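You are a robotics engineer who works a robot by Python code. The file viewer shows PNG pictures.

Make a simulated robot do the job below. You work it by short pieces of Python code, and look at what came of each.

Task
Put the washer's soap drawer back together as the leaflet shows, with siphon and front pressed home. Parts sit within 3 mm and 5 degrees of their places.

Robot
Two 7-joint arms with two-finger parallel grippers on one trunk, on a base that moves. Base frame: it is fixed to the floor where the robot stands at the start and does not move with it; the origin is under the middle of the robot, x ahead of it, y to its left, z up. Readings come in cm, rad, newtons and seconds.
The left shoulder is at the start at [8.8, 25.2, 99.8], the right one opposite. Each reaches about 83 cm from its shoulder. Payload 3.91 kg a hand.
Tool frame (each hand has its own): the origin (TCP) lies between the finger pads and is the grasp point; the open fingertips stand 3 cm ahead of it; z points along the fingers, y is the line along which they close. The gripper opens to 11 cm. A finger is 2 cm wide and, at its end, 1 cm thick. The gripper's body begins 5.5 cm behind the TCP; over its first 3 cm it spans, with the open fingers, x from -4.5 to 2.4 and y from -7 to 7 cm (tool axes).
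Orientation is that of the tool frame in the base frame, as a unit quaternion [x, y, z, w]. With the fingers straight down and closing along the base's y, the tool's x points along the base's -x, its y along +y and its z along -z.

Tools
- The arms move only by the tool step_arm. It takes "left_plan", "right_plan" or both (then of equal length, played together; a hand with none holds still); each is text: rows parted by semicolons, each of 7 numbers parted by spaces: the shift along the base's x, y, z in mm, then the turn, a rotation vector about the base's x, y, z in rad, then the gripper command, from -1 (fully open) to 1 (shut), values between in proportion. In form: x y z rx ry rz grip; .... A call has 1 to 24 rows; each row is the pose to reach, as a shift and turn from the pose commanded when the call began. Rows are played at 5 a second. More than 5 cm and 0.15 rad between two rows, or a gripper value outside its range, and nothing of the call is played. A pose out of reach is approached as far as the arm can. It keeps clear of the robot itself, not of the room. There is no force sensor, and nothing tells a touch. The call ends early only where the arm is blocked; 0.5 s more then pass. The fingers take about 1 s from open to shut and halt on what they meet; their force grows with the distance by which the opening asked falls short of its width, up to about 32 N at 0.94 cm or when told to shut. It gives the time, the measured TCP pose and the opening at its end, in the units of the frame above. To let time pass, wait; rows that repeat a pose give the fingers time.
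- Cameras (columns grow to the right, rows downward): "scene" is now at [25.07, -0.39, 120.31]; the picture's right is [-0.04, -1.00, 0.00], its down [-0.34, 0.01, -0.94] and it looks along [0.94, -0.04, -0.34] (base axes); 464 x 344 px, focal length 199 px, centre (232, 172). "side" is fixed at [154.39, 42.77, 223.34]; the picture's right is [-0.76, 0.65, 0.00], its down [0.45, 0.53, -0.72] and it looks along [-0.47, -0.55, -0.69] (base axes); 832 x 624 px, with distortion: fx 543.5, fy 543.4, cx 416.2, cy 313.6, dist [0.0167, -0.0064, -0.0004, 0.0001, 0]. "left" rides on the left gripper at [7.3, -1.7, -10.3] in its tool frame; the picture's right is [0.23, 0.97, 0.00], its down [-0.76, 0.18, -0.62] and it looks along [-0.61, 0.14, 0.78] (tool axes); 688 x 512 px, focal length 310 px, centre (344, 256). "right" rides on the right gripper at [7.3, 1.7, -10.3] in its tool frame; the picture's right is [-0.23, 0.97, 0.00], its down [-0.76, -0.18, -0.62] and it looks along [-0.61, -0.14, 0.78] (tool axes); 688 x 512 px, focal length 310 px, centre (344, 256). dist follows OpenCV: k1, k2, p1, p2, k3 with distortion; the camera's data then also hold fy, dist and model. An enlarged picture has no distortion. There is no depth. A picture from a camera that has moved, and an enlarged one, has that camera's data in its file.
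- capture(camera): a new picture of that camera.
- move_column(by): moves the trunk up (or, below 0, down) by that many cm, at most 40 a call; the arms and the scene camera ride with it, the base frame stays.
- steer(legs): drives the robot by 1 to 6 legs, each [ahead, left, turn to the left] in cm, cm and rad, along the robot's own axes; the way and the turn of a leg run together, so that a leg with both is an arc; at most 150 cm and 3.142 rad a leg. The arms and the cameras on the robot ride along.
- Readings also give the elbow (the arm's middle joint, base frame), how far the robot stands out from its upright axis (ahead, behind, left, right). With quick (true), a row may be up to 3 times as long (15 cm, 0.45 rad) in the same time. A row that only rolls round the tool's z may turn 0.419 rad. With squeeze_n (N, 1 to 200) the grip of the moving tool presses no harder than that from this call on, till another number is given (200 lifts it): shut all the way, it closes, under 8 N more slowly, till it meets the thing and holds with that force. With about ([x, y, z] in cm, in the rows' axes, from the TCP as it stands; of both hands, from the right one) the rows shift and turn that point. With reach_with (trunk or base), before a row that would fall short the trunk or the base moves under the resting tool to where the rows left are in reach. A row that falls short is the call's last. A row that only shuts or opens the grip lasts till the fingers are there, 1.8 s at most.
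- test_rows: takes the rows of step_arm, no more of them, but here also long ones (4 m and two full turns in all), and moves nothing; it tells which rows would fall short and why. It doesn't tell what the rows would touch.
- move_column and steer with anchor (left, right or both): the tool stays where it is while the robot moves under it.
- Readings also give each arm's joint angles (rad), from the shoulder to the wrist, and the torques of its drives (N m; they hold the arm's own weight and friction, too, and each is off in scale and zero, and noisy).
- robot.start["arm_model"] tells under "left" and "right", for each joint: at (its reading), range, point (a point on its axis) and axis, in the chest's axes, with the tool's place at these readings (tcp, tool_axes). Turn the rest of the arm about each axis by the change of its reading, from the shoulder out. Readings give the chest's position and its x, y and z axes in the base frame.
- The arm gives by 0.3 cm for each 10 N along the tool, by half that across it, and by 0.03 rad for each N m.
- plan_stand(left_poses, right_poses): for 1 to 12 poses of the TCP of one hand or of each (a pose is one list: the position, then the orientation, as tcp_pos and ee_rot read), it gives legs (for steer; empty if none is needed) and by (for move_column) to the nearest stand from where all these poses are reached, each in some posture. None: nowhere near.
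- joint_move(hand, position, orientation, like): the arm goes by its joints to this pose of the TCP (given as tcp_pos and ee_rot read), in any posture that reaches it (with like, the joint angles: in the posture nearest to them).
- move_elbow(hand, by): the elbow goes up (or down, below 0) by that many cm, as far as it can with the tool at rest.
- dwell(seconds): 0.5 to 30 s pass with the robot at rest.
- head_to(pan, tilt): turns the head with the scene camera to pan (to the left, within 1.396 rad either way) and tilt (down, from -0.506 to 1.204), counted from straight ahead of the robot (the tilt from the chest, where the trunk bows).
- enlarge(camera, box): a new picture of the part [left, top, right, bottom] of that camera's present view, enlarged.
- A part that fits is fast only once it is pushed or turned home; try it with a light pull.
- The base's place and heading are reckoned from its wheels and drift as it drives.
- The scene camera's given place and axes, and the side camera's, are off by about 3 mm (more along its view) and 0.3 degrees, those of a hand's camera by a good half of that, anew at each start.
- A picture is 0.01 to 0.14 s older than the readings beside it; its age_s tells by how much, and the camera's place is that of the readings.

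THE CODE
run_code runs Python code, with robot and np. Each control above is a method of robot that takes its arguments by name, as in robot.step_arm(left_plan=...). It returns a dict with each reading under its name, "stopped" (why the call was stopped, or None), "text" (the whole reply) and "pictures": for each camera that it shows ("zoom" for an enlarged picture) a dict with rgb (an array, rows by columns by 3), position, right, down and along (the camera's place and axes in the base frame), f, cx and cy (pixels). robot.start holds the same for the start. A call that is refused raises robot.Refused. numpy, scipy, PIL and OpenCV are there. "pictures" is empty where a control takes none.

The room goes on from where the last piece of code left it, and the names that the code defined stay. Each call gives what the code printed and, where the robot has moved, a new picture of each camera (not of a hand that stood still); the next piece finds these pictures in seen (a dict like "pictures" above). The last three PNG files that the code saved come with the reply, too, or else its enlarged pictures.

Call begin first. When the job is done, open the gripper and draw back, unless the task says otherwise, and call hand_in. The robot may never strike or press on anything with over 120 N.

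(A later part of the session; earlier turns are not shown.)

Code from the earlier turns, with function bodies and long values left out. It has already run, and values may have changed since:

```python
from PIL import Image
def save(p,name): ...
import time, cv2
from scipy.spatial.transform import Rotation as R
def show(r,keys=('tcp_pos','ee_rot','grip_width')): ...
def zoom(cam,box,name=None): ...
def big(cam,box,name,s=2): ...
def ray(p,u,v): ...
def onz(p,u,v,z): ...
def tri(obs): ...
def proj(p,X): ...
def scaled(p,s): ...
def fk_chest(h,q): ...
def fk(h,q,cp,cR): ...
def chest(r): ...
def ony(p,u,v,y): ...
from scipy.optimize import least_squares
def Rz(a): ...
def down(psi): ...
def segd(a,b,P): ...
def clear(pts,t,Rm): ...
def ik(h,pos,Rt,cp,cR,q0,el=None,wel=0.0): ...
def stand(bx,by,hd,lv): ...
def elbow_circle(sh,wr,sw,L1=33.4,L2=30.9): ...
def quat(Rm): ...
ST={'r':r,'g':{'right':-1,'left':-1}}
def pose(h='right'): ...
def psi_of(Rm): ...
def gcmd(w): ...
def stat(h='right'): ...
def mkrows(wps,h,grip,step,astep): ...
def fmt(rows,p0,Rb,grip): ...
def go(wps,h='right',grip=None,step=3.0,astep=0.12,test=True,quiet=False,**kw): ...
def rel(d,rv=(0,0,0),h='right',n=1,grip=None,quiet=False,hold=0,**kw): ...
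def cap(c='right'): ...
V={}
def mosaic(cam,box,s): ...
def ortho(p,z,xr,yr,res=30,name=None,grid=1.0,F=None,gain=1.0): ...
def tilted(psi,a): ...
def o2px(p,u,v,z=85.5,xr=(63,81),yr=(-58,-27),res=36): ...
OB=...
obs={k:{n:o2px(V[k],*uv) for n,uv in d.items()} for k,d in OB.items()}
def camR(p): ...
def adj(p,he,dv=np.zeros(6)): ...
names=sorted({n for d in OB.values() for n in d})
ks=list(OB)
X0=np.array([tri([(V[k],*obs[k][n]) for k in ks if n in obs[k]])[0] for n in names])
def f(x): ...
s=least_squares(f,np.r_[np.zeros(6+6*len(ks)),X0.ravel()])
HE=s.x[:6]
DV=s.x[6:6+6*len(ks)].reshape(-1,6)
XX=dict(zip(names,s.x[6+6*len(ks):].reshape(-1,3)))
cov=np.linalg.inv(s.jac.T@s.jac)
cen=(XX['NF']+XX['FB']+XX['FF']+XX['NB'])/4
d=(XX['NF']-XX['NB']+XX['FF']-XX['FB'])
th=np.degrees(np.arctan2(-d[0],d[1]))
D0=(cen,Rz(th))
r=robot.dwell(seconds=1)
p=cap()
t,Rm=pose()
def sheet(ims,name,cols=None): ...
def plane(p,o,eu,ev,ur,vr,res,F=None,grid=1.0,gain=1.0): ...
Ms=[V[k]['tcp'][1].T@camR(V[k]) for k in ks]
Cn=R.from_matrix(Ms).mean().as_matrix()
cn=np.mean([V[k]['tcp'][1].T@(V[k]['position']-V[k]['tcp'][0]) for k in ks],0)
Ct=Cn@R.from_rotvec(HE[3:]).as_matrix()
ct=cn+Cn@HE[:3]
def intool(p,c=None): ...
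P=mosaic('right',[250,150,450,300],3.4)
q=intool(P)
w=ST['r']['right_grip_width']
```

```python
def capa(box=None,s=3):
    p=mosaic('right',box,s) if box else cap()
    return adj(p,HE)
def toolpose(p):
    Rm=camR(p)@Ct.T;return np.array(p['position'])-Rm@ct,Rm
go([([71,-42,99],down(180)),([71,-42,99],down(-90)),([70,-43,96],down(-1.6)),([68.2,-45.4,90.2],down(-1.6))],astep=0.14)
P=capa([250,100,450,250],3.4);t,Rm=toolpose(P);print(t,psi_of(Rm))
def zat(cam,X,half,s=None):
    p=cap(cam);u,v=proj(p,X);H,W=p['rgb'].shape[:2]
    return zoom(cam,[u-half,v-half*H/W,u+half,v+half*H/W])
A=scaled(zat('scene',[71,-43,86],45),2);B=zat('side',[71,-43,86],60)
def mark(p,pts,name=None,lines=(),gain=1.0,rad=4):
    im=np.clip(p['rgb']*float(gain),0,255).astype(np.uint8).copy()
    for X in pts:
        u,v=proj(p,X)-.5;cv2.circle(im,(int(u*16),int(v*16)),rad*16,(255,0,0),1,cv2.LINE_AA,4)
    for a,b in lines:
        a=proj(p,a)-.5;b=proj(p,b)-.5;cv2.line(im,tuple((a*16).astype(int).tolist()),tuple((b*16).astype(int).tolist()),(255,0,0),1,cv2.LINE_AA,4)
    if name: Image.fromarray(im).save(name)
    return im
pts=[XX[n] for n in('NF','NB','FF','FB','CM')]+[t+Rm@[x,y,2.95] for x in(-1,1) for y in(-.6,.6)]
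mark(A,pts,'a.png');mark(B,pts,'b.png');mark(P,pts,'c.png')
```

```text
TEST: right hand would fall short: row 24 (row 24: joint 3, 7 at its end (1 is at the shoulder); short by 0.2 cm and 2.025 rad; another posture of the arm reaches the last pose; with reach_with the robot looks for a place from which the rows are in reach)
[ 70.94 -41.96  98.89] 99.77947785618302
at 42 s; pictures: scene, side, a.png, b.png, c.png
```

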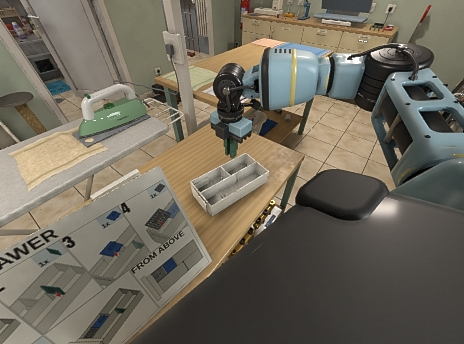

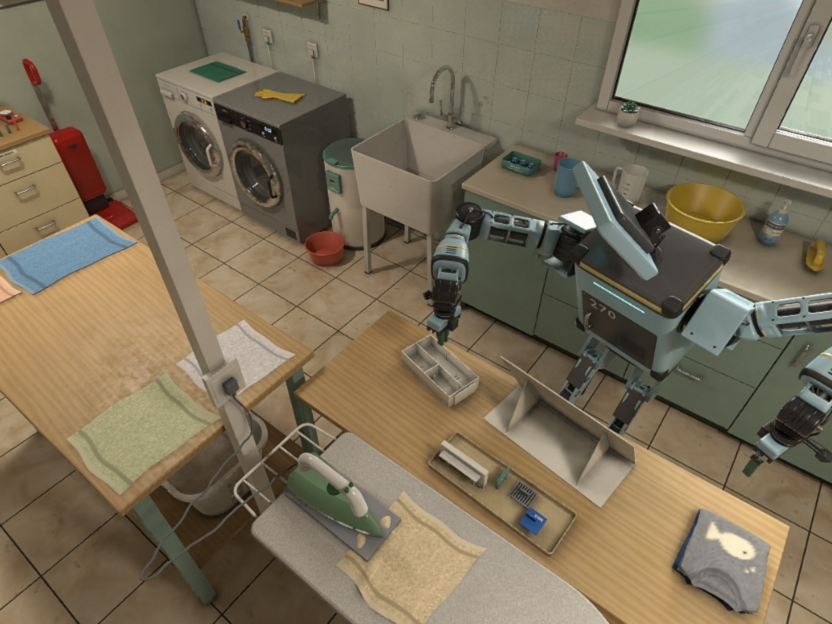

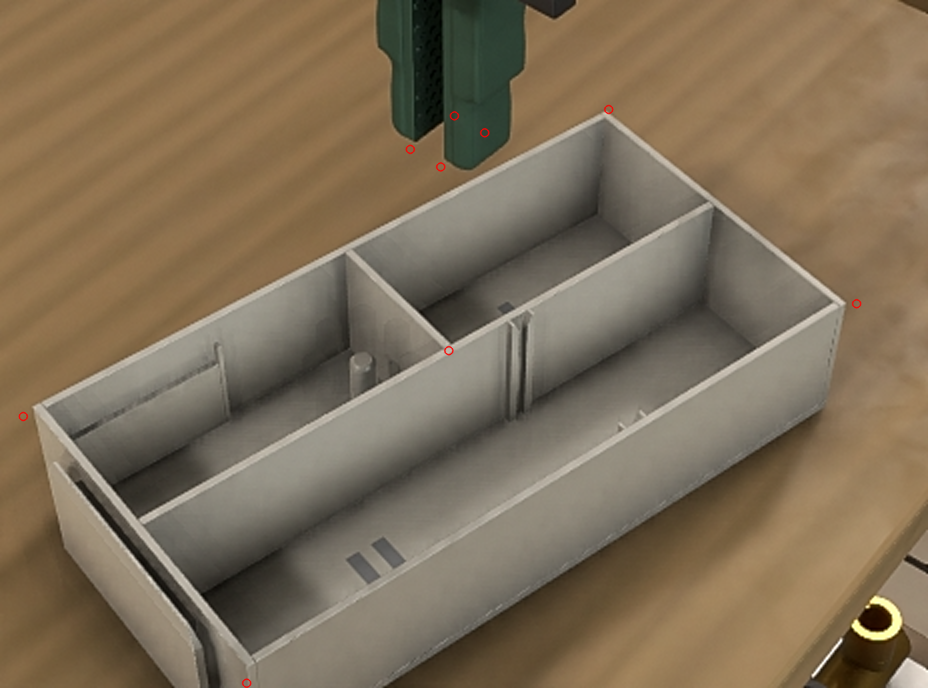

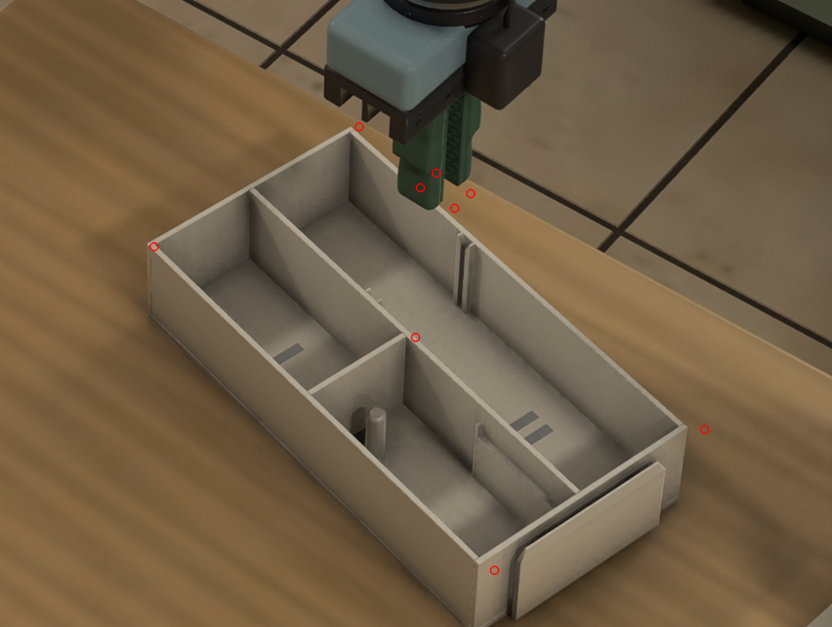

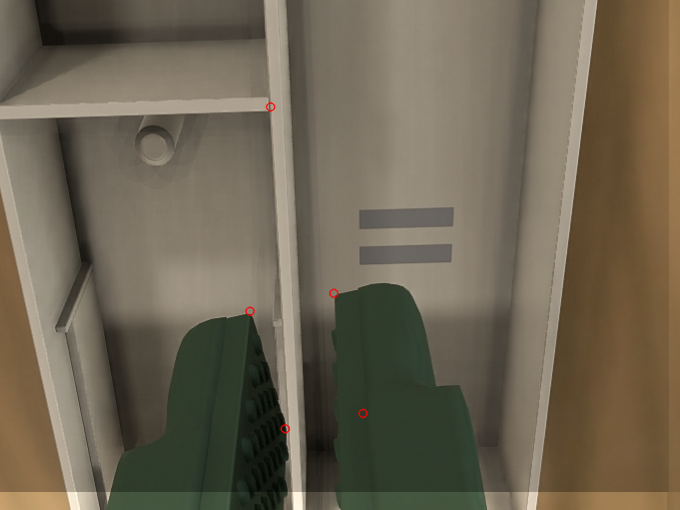

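```python
from scipy.ndimage import map_coordinates, gaussian_filter
def rect_edges(x0,x1,y0,y1,z,pol,which='abcd'):
    E=[]
    if 'a' in which:E.append(([x0,y0,z],[x0,y1,z],[pol,0,0]))
    if 'b' in which:E.append(([x1,y0,z],[x1,y1,z],[-pol,0,0]))
    if 'c' in which:E.append(([x0,y0,z],[x1,y0,z],[0,pol,0]))
    if 'd' in which:E.append(([x0,y1,z],[x1,y1,z],[0,-pol,0]))
    return E
def drawer_edges(m):
    hw,hl,tw,xm,yc,zf,ax0,ax1,ay0,ay1,by0,by1,ix0,ix1,iy0,iy1=m
    E=rect_edges(-hw,-hw+tw,-hl+.5,hl-.5,0,1,'ab')+rect_edges(hw-tw,hw,-hl+.5,hl-.5,0,1,'ab')+rect_edges(xm-tw/2,xm+tw/2,-hl+.5,hl-.5,0,1,'ab')
    E+=rect_edges(-hw+.5,hw-.5,-hl,-hl+tw,0,1,'cd')+rect_edges(-hw+.5,hw-.5,hl-tw,hl,0,1,'cd')+rect_edges(.6,hw-.6,yc-tw/2,yc+tw/2,0,1,'cd')
    E+=rect_edges(ax0,ax1,ay0,ay1,zf,-1)+rect_edges(ax0,ax1,by0,by1,zf,-1)+rect_edges(ix0,ix1,iy0,iy1,zf,-1)
    return [np.array(e,float) for e in E]
DM=np.array([6.57,12.64,.3,.16,-.16,-5.11,-4.45,-1.77,5.33,5.885,4.27,4.82,1.93,4.61,-6.34,-5.79])
def samples(E,ds=0.25):
    out=[]
    for i,(a,b,n) in enumerate(E):
        k=max(3,int(np.linalg.norm(b-a)/ds))
        for t in (np.arange(k)+.7)/(k+.4): out.append((i,t))
    out=np.array(out);return out[:,0].astype(int),out[:,1]
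def epts(E,ii,tt):
    E=np.array(E);a,b,n=E[ii,0],E[ii,1],E[ii,2];d=(b-a)/np.linalg.norm(b-a,axis=1)[:,None]
    return a+(b-a)*tt[:,None],d,n
def prep(p):
    if 'gray' not in p:
        im=p['rgb'].astype(float);p['gray']=gaussian_filter(im[...,2]*.6+im[...,1]*.4,1.0)
        r,g,b=im[...,0],im[...,1],im[...,2]
        bad=(g>r*1.06)|(b>r*1.03)|(r<30)
        p['bad']=cv2.dilate(cv2.morphologyEx(bad.astype(np.uint8),cv2.MORPH_OPEN,np.ones((5,5))),np.ones((7,7)))>0
def search(p,X,d,n,rng,thr=1.5,usebad=True):
    uv=proj(p,X);t=proj(p,X+d*.05)-uv;t/=np.linalg.norm(t,axis=1)[:,None]
    nn=np.stack([-t[:,1],t[:,0]],1);nn*=np.sign(np.sum(nn*(proj(p,X+n*.05)-uv),1))[:,None]
    ss=np.arange(-rng-1,rng+1.01,.5);H,W=p['gray'].shape
    prof=0
    for o in(-2,0,2):
        Q=uv[:,None]+ss[None,:,None]*nn[:,None]+o*t[:,None]-.5
        prof=prof+map_coordinates(p['gray'],[Q[...,1],Q[...,0]],order=1,mode='nearest')/3
    g=prof[:,2:]-prof[:,:-2];s2=ss[1:-1]
    k=np.argmax(g[:,1:-1]*np.exp(-.5*(s2[1:-1]/(rng*1.2))**2),1)+1;ar=np.arange(len(k))
    g0,gm,gp=g[ar,k],g[ar,k-1],g[ar,k+1]
    off=s2[k]+.5*np.clip(.5*(gm-gp)/(gm-2*g0+gp-1e-9),-1,1)
    m=uv+off[:,None]*nn
    ok=(g0>thr)&(g0>=gm)&(g0>=gp)&(m[:,0]>6)&(m[:,0]<W-6)&(m[:,1]>6)&(m[:,1]<H-6)
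    if usebad: ok&=~p['bad'][np.clip(m[:,1].astype(int),0,H-1),np.clip(m[:,0].astype(int),0,W-1)]
    return m,nn,ok
def app(F,x):
    return (F[0]+x[:3],R.from_rotvec(x[3:]).as_matrix()@F[1])
def vis_floor(p,F,X,m):
    c=F[1].T@(np.array(p['position'])-F[0]);top=X+(c-X)*((0-X[:,2])/(c[2]-X[:,2]))[:,None]
    low=X[:,2]<-1
    wide=(top[:,0]>-m[0]+.45)&(top[:,0]<-.15)&(abs(top[:,1])<m[1]-.5)
    small=(top[:,0]>.45)&(top[:,0]<m[0]-.45)&(top[:,1]<-.5)&(top[:,1]>-m[1]+.5)
    return ~low|np.where(X[:,0]<0,wide,small)
def fit_drawer(p,F,m=None,rngs=(20,12,6,3,2),free6=True,verbose=True,ret=False,keep=None):
    m=DM if m is None else m
    prep(p);E=drawer_edges(m);ii,tt=samples(E);X,d,n=epts(E,ii,tt)
    if keep is not None:
        k=keep(X);X,d,n,ii,tt=X[k],d[k],n[k],ii[k],tt[k]
    for rng in rngs:
        mm,nn,ok=search(p,X@F[1].T+F[0],d@F[1].T,n@F[1].T,rng);ok&=vis_floor(p,F,X,m)
        w=np.array([.01,.01,.3,40,40,.1]) if free6 and rng<7 else np.array([.01,.01,30,3000,3000,.1])
        def f(x):
            G=app(F,x);return np.r_[np.sum((proj(p,X[ok]@G[1].T+G[0])-mm[ok])*nn[ok],1),w*x]
        s=least_squares(f,np.zeros(6),loss='cauchy',f_scale=max(.6,rng/6));F=app(F,s.x)
    res=s.fun[:-6]
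    if verbose: print('  drawer',F[0],np.degrees(R.from_matrix(F[1]).as_rotvec()),'n',ok.sum(),'inl',(abs(res)<1).sum(),'med',np.median(abs(res)).round(2))
    return (F,(ii[ok],tt[ok],mm[ok],nn[ok])) if ret else F
for k in ks: fit_drawer(V[k+'a'],D0)
rel([0,0,0],grip=-1,hold=4,quiet=True)
CAL=[V[k] for k in ks]
def shot():
    p=cap();uv=proj(adj(p,HE),np.array([XX[n] for n in('NF','NB','FF','FB')]))
    box=[int(max(0,uv[:,0].min()-12)),int(max(0,uv[:,1].min()-12)),int(min(688,uv[:,0].max()+12)),int(min(340,uv[:,1].max()+12))]
    P=mosaic('right',box,3);P['q']=ST['r']['right_joint angles'];CAL.append(P);return fit_drawer(adj(P,HE),D0)
for wps in ([([71,-50,100],down(100))],[([64,-50,110],down(100))],[([78,-50,104],down(120))],[([78,-45,102],down(175))],[([82,-42,96],down(180))],[([76,-42,108],down(190))]):
    if not go(wps): break
    shot()
```

```text
drawer [ 71.44 -42.47  85.67] [-0.05 -0.11 -1.62] n 658 inl 615 med 0.2
  drawer [ 71.44 -42.48  85.7 ] [ 0.13 -0.2  -1.56] n 681 inl 638 med 0.28
  drawer [ 71.45 -42.47  85.68] [-0.07  0.1  -1.48] n 525 inl 486 med 0.18
  drawer [ 71.46 -42.47  85.72] [-0.12  0.03 -1.5 ] n 586 inl 550 med 0.41
  drawer [ 71.44 -42.49  85.71] [ 0.01 -0.19 -1.56] n 566 inl 512 med 0.29
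t=45.0 right p=[ 70.94 -50.14 100.14] psi=100.23 tilt=[ 0.26 -0.22] w=11.0 q=[ 2.21  1.11 -1.89  1.61 -1.46  1.47  1.87] el=[ 42.21 -61.33 121.47] clr=[38.  26.9 24.2 25.8 33.1] stop=None
  drawer [ 71.32 -42.43  85.65] [-0.02 -0.01 -1.57] n 663 inl 618 med 0.33
t=46.5 right p=[ 64.   -49.94 109.86] psi=99.82 tilt=[-0.09  0.07] w=11.0 q=[ 2.39  1.27 -1.77  1.84 -1.39  1.75  1.98] el=[ 36.91 -64.08 122.82] clr=[38.6 32.1 26.9 26.6 35.2] stop=None
  drawer [ 71.57 -42.49  85.47] [ 0.04 -0.13 -1.59] n 758 inl 755 med 0.23
t=48.1 right p=[ 78.05 -50.13 103.95] psi=120.16 tilt=[0. 0.] w=11.0 q=[ 2.27  0.9  -1.9   1.24 -1.37  1.54  1.37] el=[ 47.81 -57.47 123.15] clr=[35.6 26.9 26.2 26.9 34.9] stop=None
  drawer [ 71.33 -42.4   85.54] [-0.02 -0.05 -1.55] n 738 inl 734 med 0.36
t=50.2 right p=[ 77.87 -44.99 102.07] psi=175.30 tilt=[-0.22  0.12] w=11.0 q=[ 2.22  0.85 -1.87  1.34 -1.39  1.51  0.55] el=[ 49.31 -55.9  122.39] clr=[34.6 22.4 20.9 18.1 26.3] stop=None
  drawer [ 71.42 -42.37  85.61] [-0.09  0.09 -1.58] n 607 inl 600 med 0.37
t=51.2 right p=[ 81.95 -41.75  95.89] psi=179.54 tilt=[0.23 0.11] w=11.0 q=[ 2.08  0.69 -1.85  1.13 -1.4   1.41  0.43] el=[ 53.35 -51.77 119.06] clr=[29.9 17.7 19.5 17.8 25.5] stop=None
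  drawer [ 71.37 -42.51  85.6 ] [-0.14  0.05 -1.51] n 350 inl 345 med 0.31
t=53.3 right p=[ 76.05 -42.18 107.77] psi=-169.79 tilt=[ 0.01 -0.11] w=11.0 q=[ 2.3   0.85 -1.81  1.42 -1.36  1.61  0.38] el=[ 48.46 -55.79 124.78] clr=[35.3 23.3 19.8 16.1 23.7] stop=None
  drawer [ 71.42 -42.47  85.64] [-0.1   0.02 -1.6 ] n 758 inl 742 med 0.23
at 53 s; pictures: scene, right, side, 151_zoom.png, 156_zoom.png, 157_zoom.png
```

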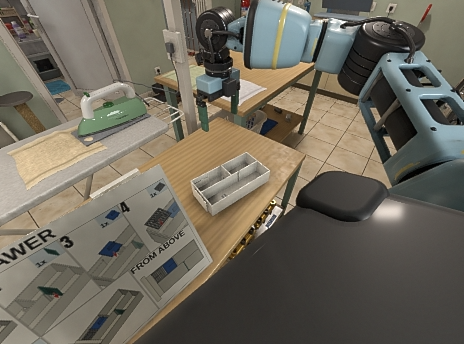

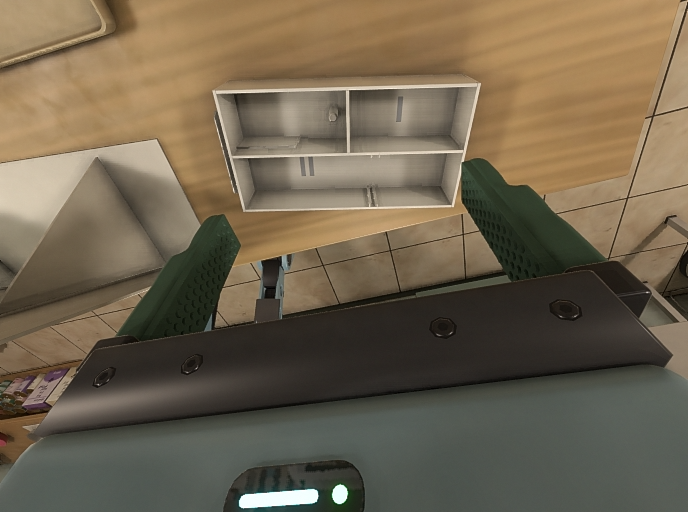

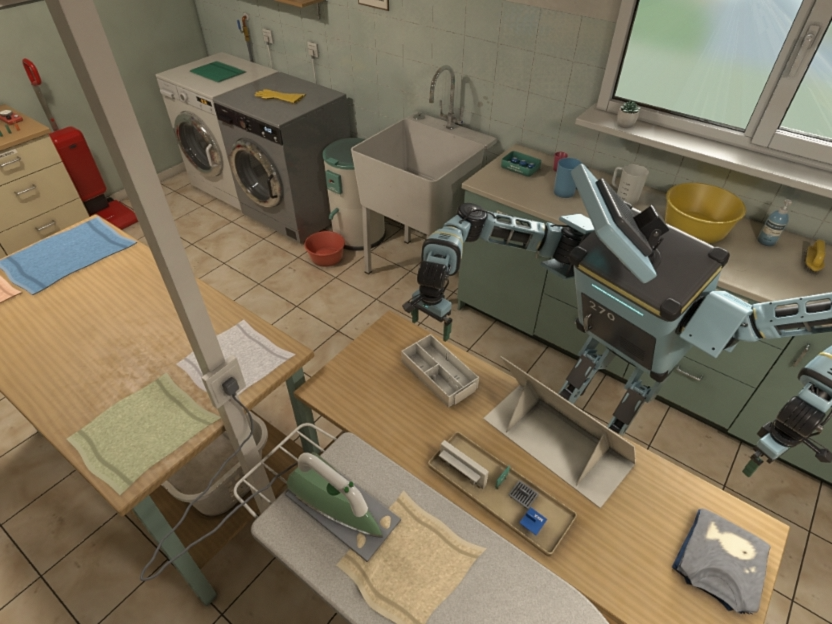

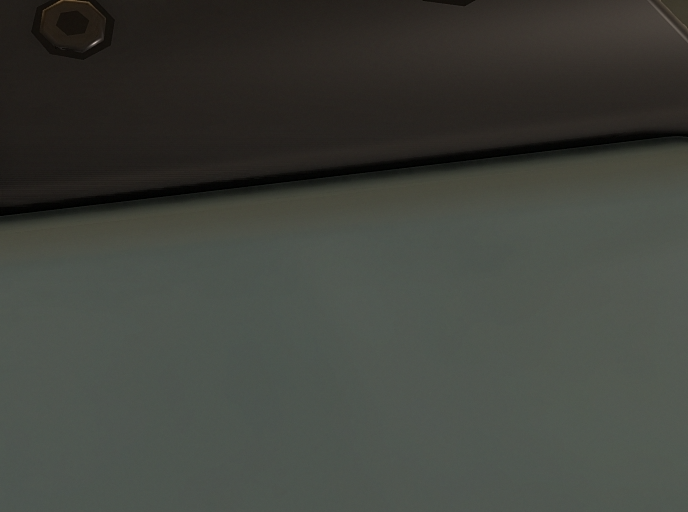

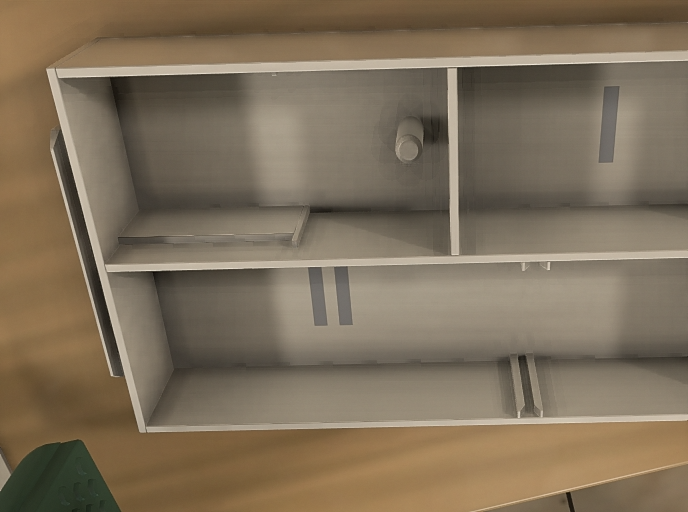

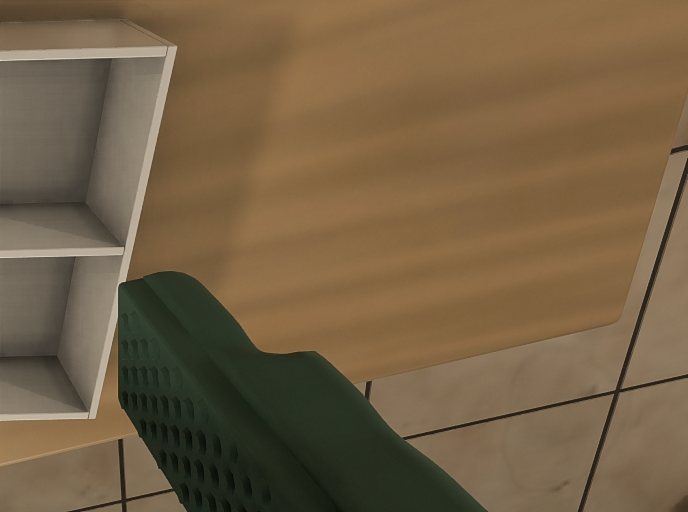

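```python
for wps in ([([76,-46,104],down(-130)),([72,-46,102],tilted(-90,25))],[([72,-39,103],tilted(-90,-10))],[([72,-42,100],tilted(-40,0)),([78,-44,100],tilted(-5,32))],[([66,-44,112],tilted(-5,0))],[([62,-44,96],tilted(-5,-15))],[([68.3,-45.4,92],down(-1.6))]):
    if not go(wps,quiet=True): break
    shot()
def calib(CAL,use='cam',sp=.06,sr=.002):
    data=[fit_drawer(adj(P,HE),D0,verbose=False,ret=True) for P in CAL]
    rel_=[]
    for P,(F,_) in zip(CAL,data):
        q=adj(P,HE);rel_.append((F[1].T@(q['position']-F[0]),F[1].T@camR(q)))   # camera in the drawer's frame, model units
    def f(x):
        s=x[0];Dp=D0[0]+x[1:4];DR=Rz(th+x[4]);he=x[5:11];e=[]
        for P,(c,C) in zip(CAL,rel_):
            if use=='cam': q=adj(P,he);pos,CC=q['position'],camR(q)
            else:
                t,Rm=P['tcp'];pos=t+Rm@(cn+Cn@he[:3]);CC=Rm@Cn@R.from_rotvec(he[3:]).as_matrix()
            Rd=CC@C.T;pd=pos-Rd@(s*c)
            e.append(np.r_[(pd-Dp)/sp,R.from_matrix(Rd@DR.T).as_rotvec()/sr])
        return np.concatenate(e)
    s=least_squares(f,np.r_[1,np.zeros(4),HE],loss='soft_l1');sd_=np.sqrt(np.diag(np.linalg.inv(s.jac.T@s.jac)))
    e=f(s.x).reshape(-1,6)
    print(use,'scale %.4f+-%.4f'%(s.x[0],sd_[0]),'D',D0[0]+s.x[1:4],th+s.x[4],'he',s.x[5:8],np.degrees(s.x[8:]),'sd',sd_[5:8],'cam in tool',cn+Cn@s.x[5:8])
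    print(' res cm',(e[:,:3]*sp).std(0).round(3).tolist(),'deg',np.degrees(e[:,3:]*sr).std(0))
    return s.x,e
xc,ec=calib(CAL,'cam');xt,et=calib(CAL,'tcp');print(ec[:,:3]*.06)
print(np.array([P['tcp'][1].T@(P['position']-P['tcp'][0]) for P in CAL]).mean(0),np.array([P['tcp'][1].T@(P['position']-P['tcp'][0]) for P in CAL]).std(0))
Image.new('RGB',(8,8)).save('a.png')
```

```text
drawer [ 71.49 -42.45  85.56] [-0.08 -0.14 -1.51] n 738 inl 661 med 0.21
  drawer [ 71.47 -42.5   85.55] [ 0.06  0.14 -1.56] n 582 inl 524 med 0.16
  drawer [ 71.52 -42.45  85.61] [-0.   -0.14 -1.58] n 637 inl 571 med 0.21
  drawer [ 71.37 -42.39  85.45] [-0.02  0.06 -1.63] n 752 inl 750 med 0.14
  drawer [ 71.47 -42.44  85.63] [-0.07 -0.04 -1.62] n 674 inl 659 med 0.12
  drawer [ 71.48 -42.4   85.64] [-0.03 -0.25 -1.57] n 603 inl 581 med 0.21
cam scale 0.9899+-0.0033 D [ 71.46 -42.46  85.59] -1.7370198958803256 he [ 0.14 -0.08  0.23] [ 0.27 -0.06  0.2 ] sd [0.04 0.07 0.13] cam in tool [  7.24   1.84 -10.26]
 res cm [0.049, 0.048, 0.054] deg [0.07 0.09 0.05]
tcp scale 0.9874+-0.0030 D [ 71.49 -42.43  85.35] -1.7844644437793296 he [ 0.18 -0.2   0.58] [ 0.27 -0.12  0.25] sd [0.04 0.06 0.12] cam in tool [ 7.1   1.85 -9.91]
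 res cm [0.069, 0.065, 0.054] deg [0.08 0.09 0.06]
[[-0.02 -0.08  0.02]
 [-0.02  0.01  0.07]
 [ 0.03  0.07  0.05]
 [-0.01 -0.03  0.08]
 [ 0.02  0.03  0.09]
 [-0.11 -0.01  0.03]
 [ 0.06 -0.1  -0.06]
 [-0.04  0.03 -0.04]
 [ 0.01  0.09  0.  ]
 [-0.01 -0.   -0.06]
 [-0.02  0.01  0.09]
 [ 0.03  0.02 -0.04]
 [ 0.01 -0.07 -0.04]
 [ 0.07 -0.02 -0.01]
 [-0.11  0.03 -0.05]
 [ 0.01 -0.03 -0.02]
 [ 0.05  0.   -0.06]]
[  7.27   1.73 -10.44] [0.11 0.07 0.08]
at 66 s; pictures: scene, right, side, a.png
```

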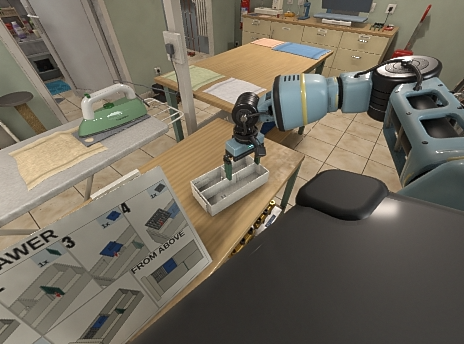

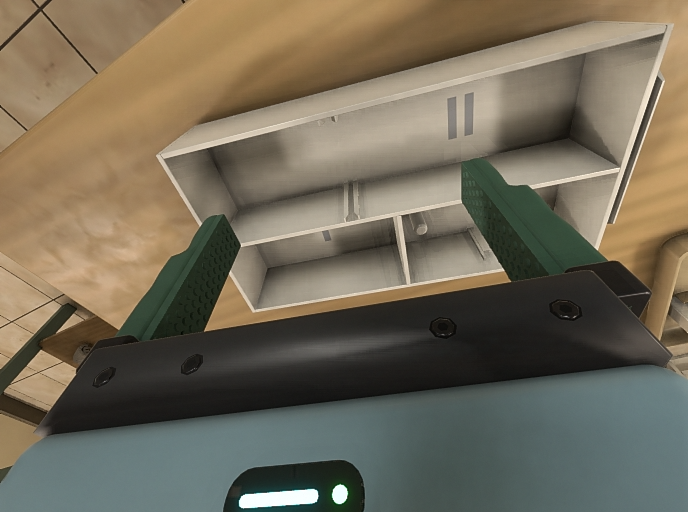

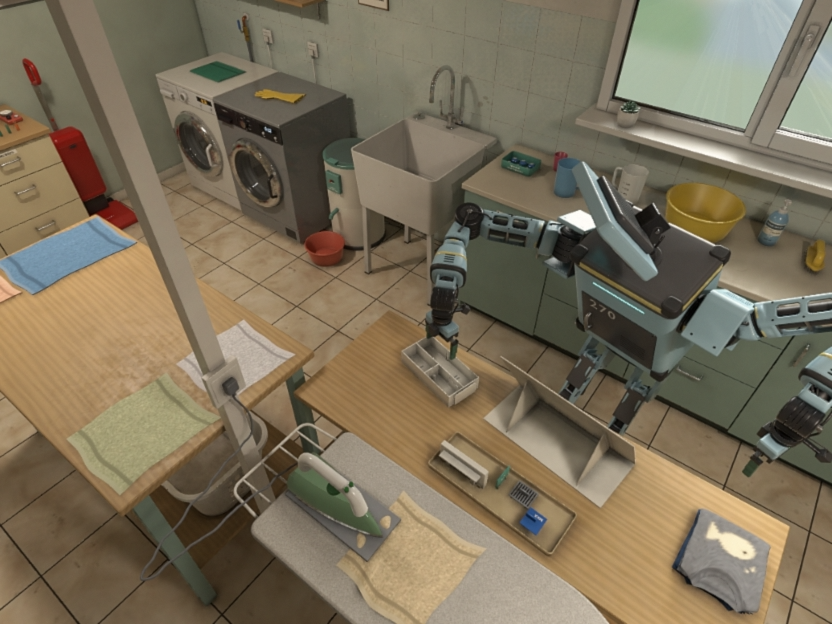

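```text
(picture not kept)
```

```python
cn=np.array([7.27,1.73,-10.44]);ct=np.array([7.19,1.82,-10.13])
HE=np.r_[Cn.T@(ct-cn),np.radians([.27,-.08,.21])];Ct=Cn@R.from_rotvec(HE[3:]).as_matrix()
DM=DM*0.989;D0=(np.array([71.47,-42.45,85.5]),Rz(-1.74))
for P in CAL[-3:]: fit_drawer(adj(P,HE),D0)
go([([68.3,-45.4,104],down(-10)),([68.2,-44.3,114],down(-53.5))])
r=robot.move_elbow(hand='right',by=15);ST['r']=r;stat()
def nopic(): Image.new('RGB',(8,8)).save('a.png')
def turn(a,ahead=0,left=0):
    r=robot.steer(legs=[[ahead,left,a]]);ST['r']=r;print('base',r['robot x, y, heading']);stat()
if pose()[0][2]>112: turn(0.775)
r=robot.head_to(pan=-0.6,tilt=0.8);ST['r']=r
```

```text
drawer [ 71.3  -42.46  85.5 ] [-0.01  0.12 -1.83] n 731 inl 730 med 0.14
  drawer [ 71.43 -42.52  85.51] [ 0.   0.  -1.8] n 669 inl 657 med 0.12
  drawer [ 71.46 -42.48  85.46] [-0.02 -0.2  -1.77] n 564 inl 536 med 0.19
t=68.8 right p=[ 68.17 -44.28 114.03] psi=-53.34 tilt=[-0.21 -0.41] w=11.0 q=[ 2.59  1.03 -1.93  1.7  -1.25  1.71 -1.57] el=[ 41.94 -60.47 128.06] clr=[38.  29.6 23.8 21.8 22. ] stop=None
t=70.3 right p=[ 68.24 -44.23 113.88] psi=-53.33 tilt=[-0.31 -0.1 ] w=11.0 q=[ 2.94  0.86 -2.5   1.7  -1.01  1.43 -1.7 ] el=[ 40.31 -57.19 135.65] clr=[38.4 30.5 23.8 21.9 22. ] stop=None
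   !! right hand out of reach, approached as far as the arm can: row 1
base [19.98, -8.21, 0.75]
t=72.6 right p=[ 79.94  -2.08 113.97] psi=-10.78 tilt=[-0.15 -0.33] w=11.0 q=[ 2.94  0.86 -2.5   1.7  -1.01  1.43 -1.7 ] el=[ 67.95 -30.36 135.31] clr=[18.3 19.3 15.6 14.4 14.8] stop=None
at 74 s; pictures: scene, right, left, side
```

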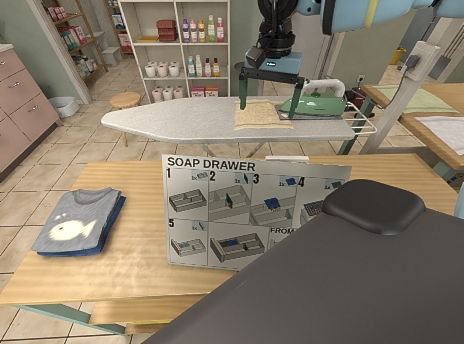

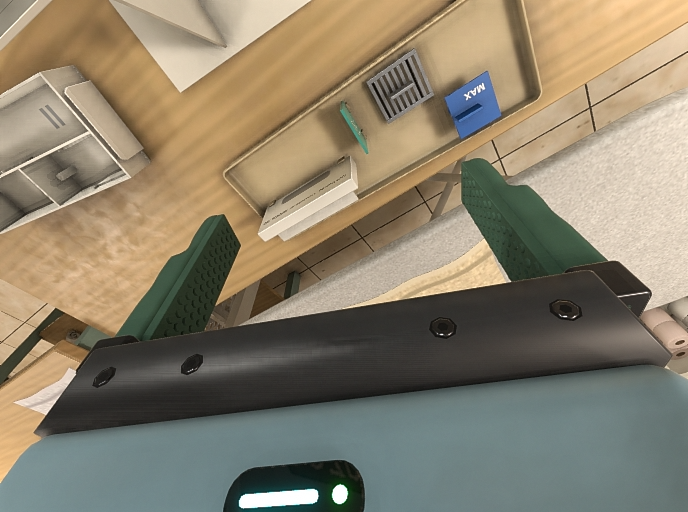

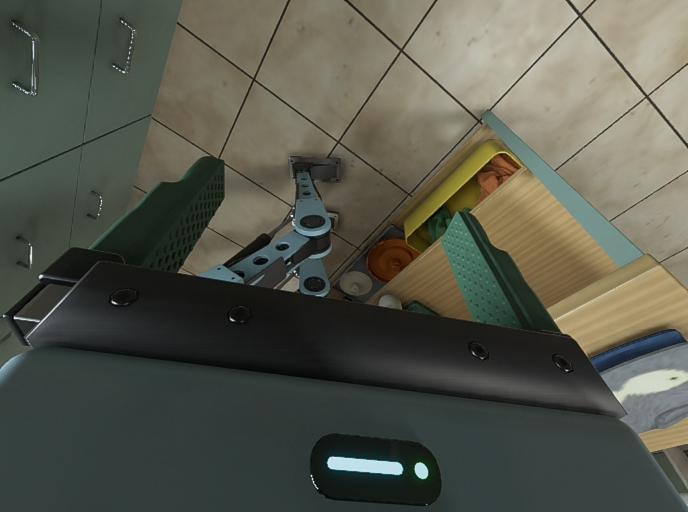

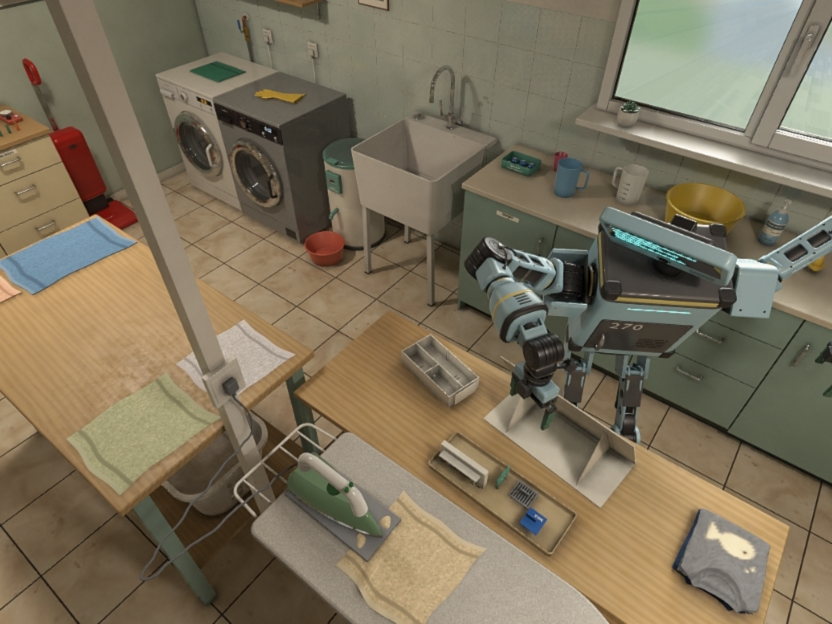

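```python
go([([84,0,108],down(-10)),([84,0,98],down(-10))])
W={}
W['a']=capa([110,0,620,230],3);save(W['a'],'a.png')
go([([85,2,100],down(-55)),([85,4,99],down(-100))])
W['b']=capa([200,0,500,320],3);save(W['b'],'b.png')
```

```text
t=75.5 right p=[84.03 -0.08 97.99] psi=-9.87 tilt=[-0.13 -0.22] w=11.0 q=[ 2.34  0.96 -2.15  1.59 -1.36  1.31 -1.67] el=[ 73.27 -27.88 124.67] clr=[10.5  8.5 11.3 12.1  5.9] stop=None
t=78.8 right p=[84.75  4.17 99.13] psi=-99.98 tilt=[ 0.32 -0.03] w=11.0 q=[ 2.33  0.83 -2.14  1.46 -1.29  1.31 -0.12] el=[ 73.78 -23.92 125.01] clr=[ 9.9  9.4 12.5  9.6 16. ] stop=None
at 79 s; pictures: scene, right, side, a.png, b.png
```

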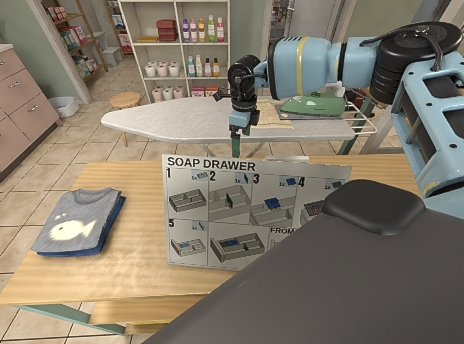

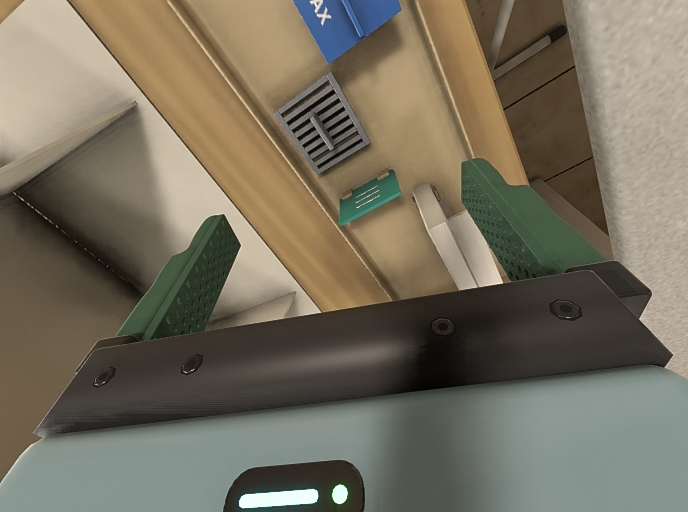

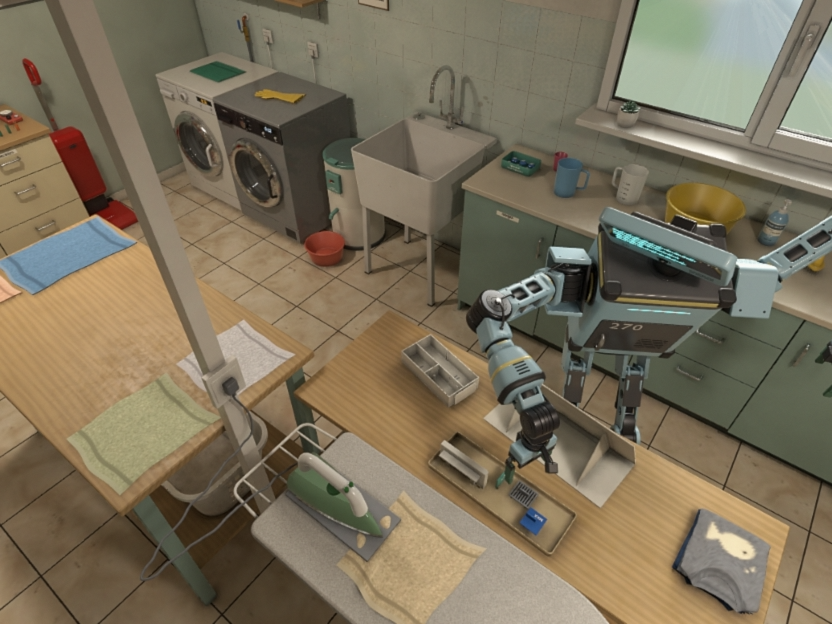

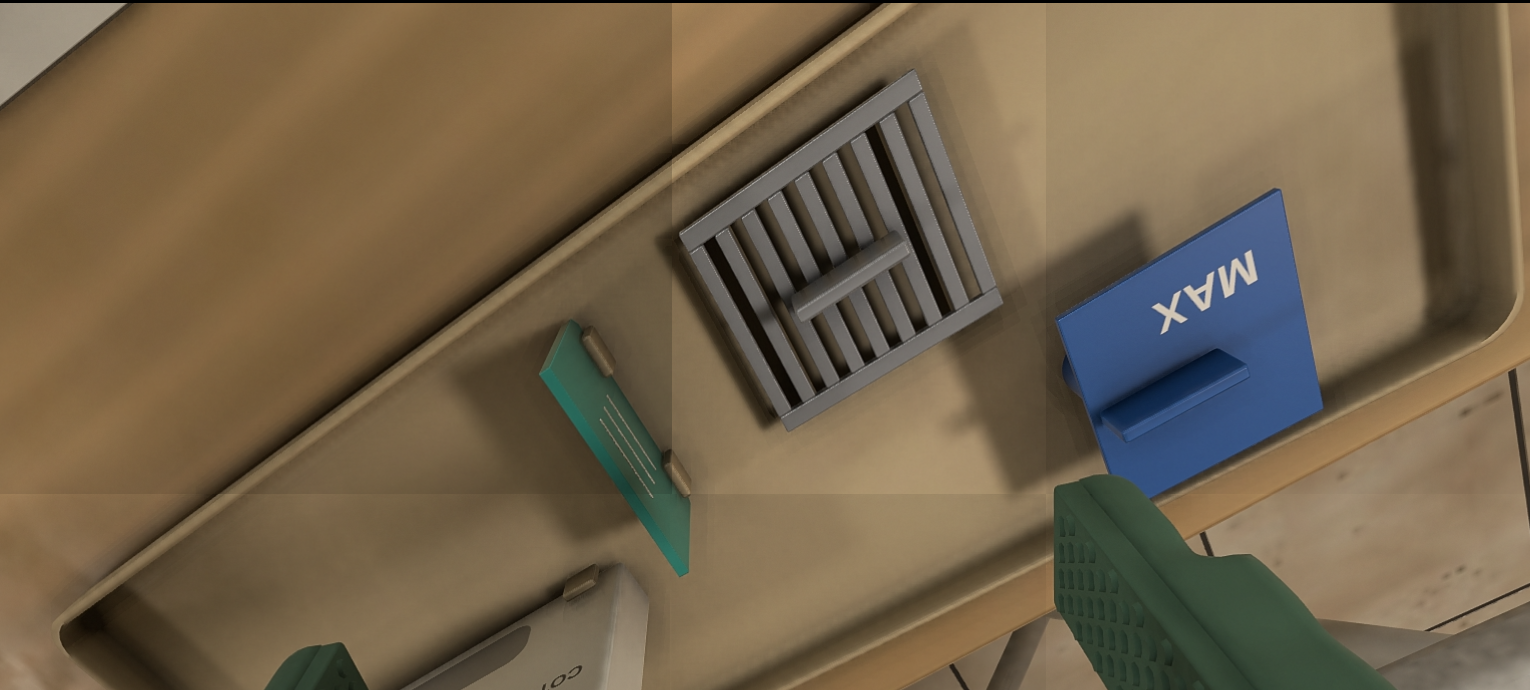

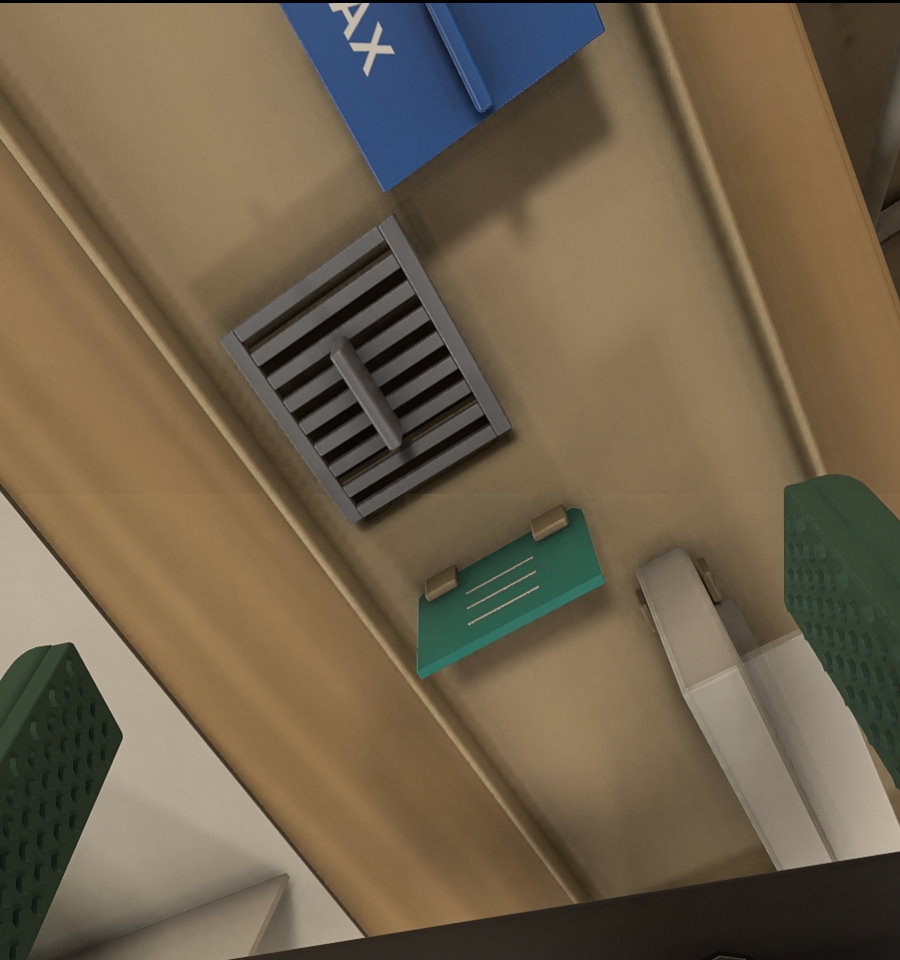

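```python
go([([87,2,100],down(-145)),([88,0,99],down(-190))])
W['c']=capa([110,0,620,300],3);save(W['c'],'a.png')
for n,a,b in(('div near',(545,372),(419,675)),('div far',(684,574),(603,578)),('grid n-',(680,235),(356,521)),('grid n+',(914,71),(221,340)),('grid f+',(1002,302),(392,216)),('grid f-',(788,431),(510,428)),('siph n-',(1057,322),(386,191))):
    print(n,*tri([(W['a'],*a),(W['b'],*b)]))
```

```text
t=82.0 right p=[88.24 -0.11 98.98] psi=170.02 tilt=[-0.12 -0.1 ] w=11.0 q=[ 2.35  0.91 -2.15  1.41 -1.29  1.34  1.33] el=[ 73.65 -26.24 124.31] clr=[ 9.8  9.2 15.4 16.1 24. ] stop=None
div near [81.53 -2.74 85.69] [0.008, 0.008]
div far [87.5  -1.87 85.65] [0.009, 0.009]
grid n- [80.82  0.86 81.35] [0.059, 0.059]
grid n+ [79.83  7.16 81.71] [0.014, 0.014]
grid f+ [85.43  8.   81.72] [0.027, 0.027]
grid f- [86.35  1.77 81.82] [0.014, 0.014]
siph n- [85.71  8.73 83.9 ] [0.015, 0.015]
at 82 s; pictures: scene, right, side, a.png
```

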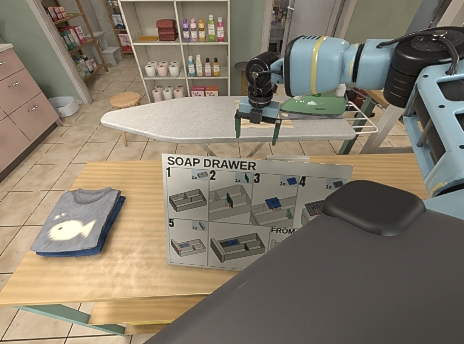

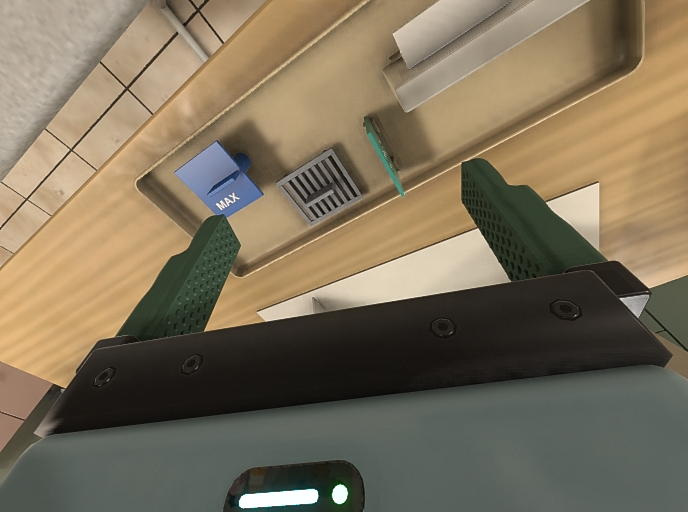

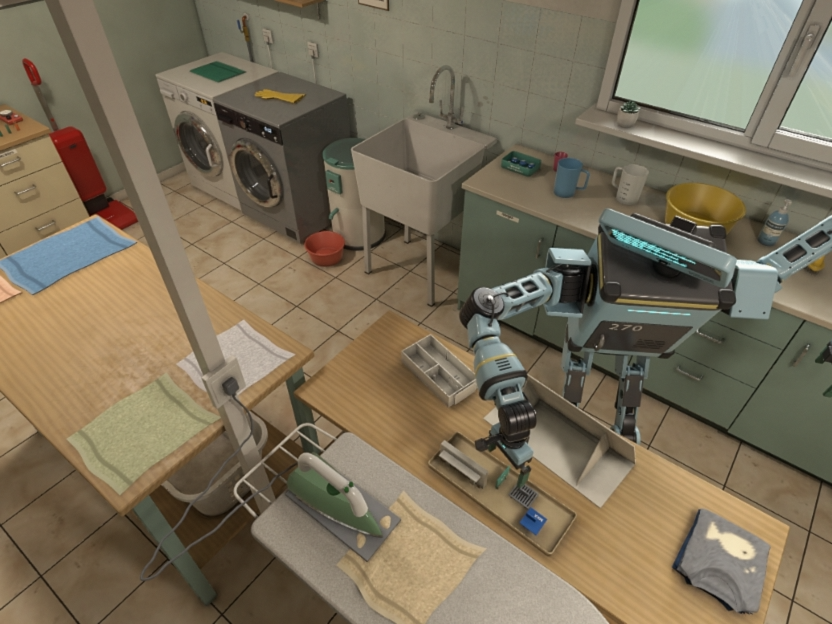

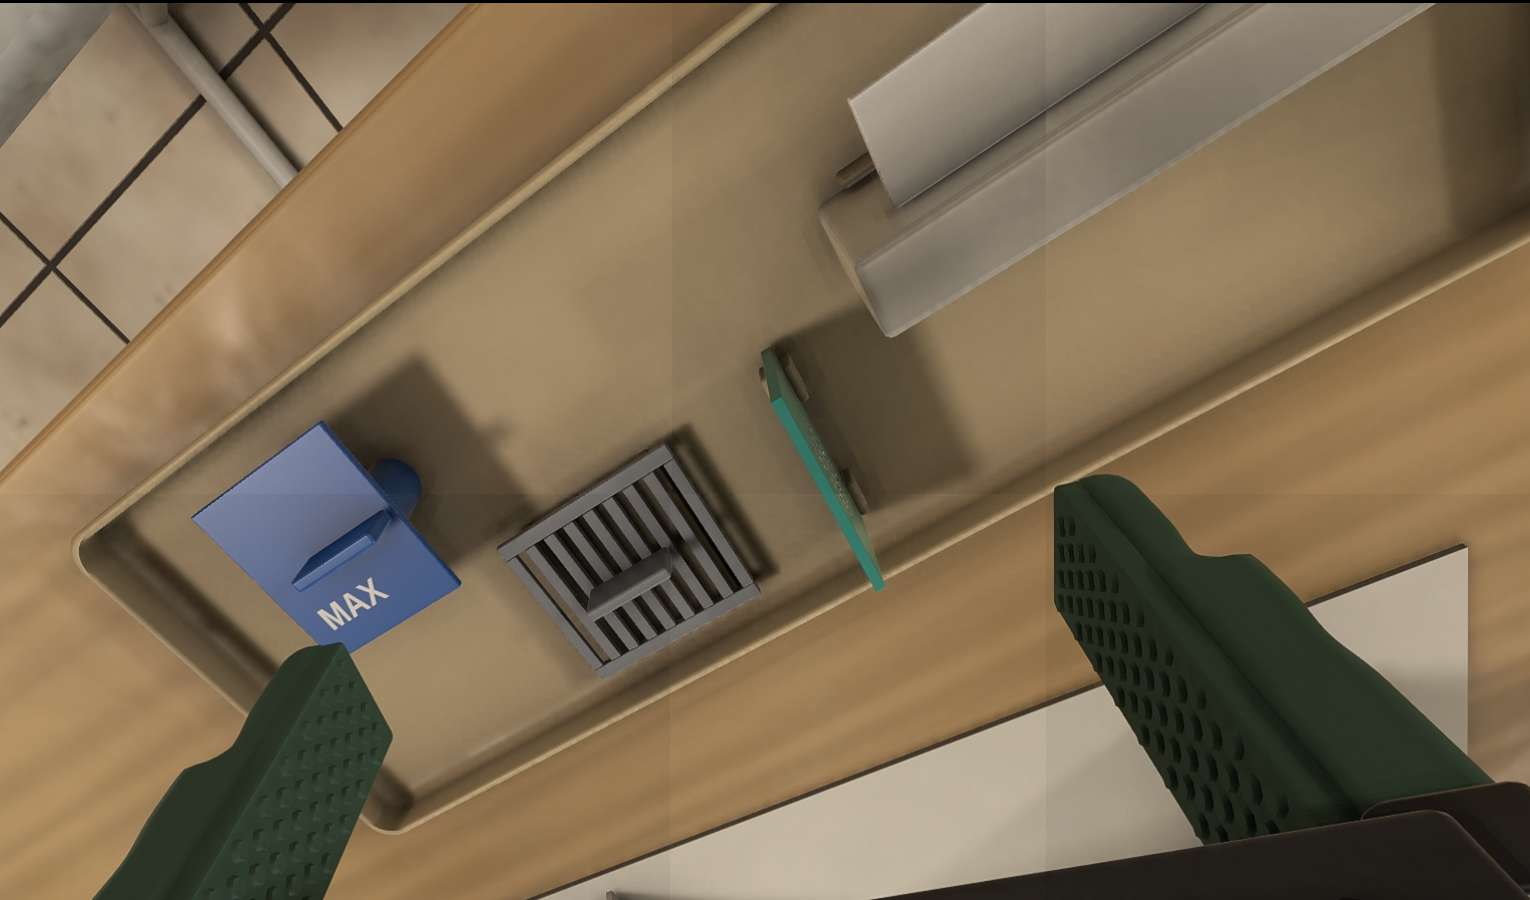

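```python
for n,a,b,c in(('div near',(545,372),(419,675),(880,588)),('div far',(684,574),(603,578),(776,401))):
    print(n,*tri([(W['a'],*a),(W['b'],*b),(W['c'],*c)]))
for n,a,c in(('s n-',(1057,322),(460,586)),('s f+',(1323,408),(192,518)),('tab +',(1249,370),(296,586)),('tab -',(1125,441),(374,541))):
    print(n,*tri([(W['a'],*a),(W['c'],*c)]))
Fd=(np.array([84.515,-2.305,85.67]),Rz(8.3))
sheet([ortho(W[k],0,(-4,4),(-1.5,1.5),70,F=Fd,grid=.5) for k in 'abc']+[plane(W['b'],[0,.15,0],[1,0,0],[0,0,1],(-4,4),(-6,1),70,Fd,grid=.5)],'a.png')
im=[ortho(W[k],0,(-4,4),(-1.5,1.5),70,F=Fd,grid=.5) for k in 'abc'];b=plane(W['b'],[0,.15,0],[1,0,0],[0,0,1],(-4,4),(-7,1),70,Fd,grid=.5)
Image.fromarray(np.hstack(im+[b])).save('a.png')
Fs=(np.array([88,11.8,83.9]),Rz(8.3))
sheet([ortho(W[k],0,(-4,4),(-4,4),55,F=Fs) for k in 'abc'],'b.png')
Fg=(np.array([83.1,4.45,81.75]),Rz(8.3))
sheet([ortho(W[k],0,(-4,4),(-4,4),55,F=Fg) for k in 'abc'],'c.png')
```

```text
div near [81.57 -2.8  85.46] [0.009, 0.109, 0.104]
div far [87.56 -1.91 85.49] [0.012, 0.081, 0.077]
s n- [85.79  8.81 83.69] [0.019, 0.019]
s f+ [90.64 14.83 83.5 ] [0.001, 0.001]
tab + [88.14 12.46 85.08] [0.005, 0.005]
tab - [88.51  9.41 85.49] [0.014, 0.014]
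at 82 s; pictures: a.png, b.png, c.png
```

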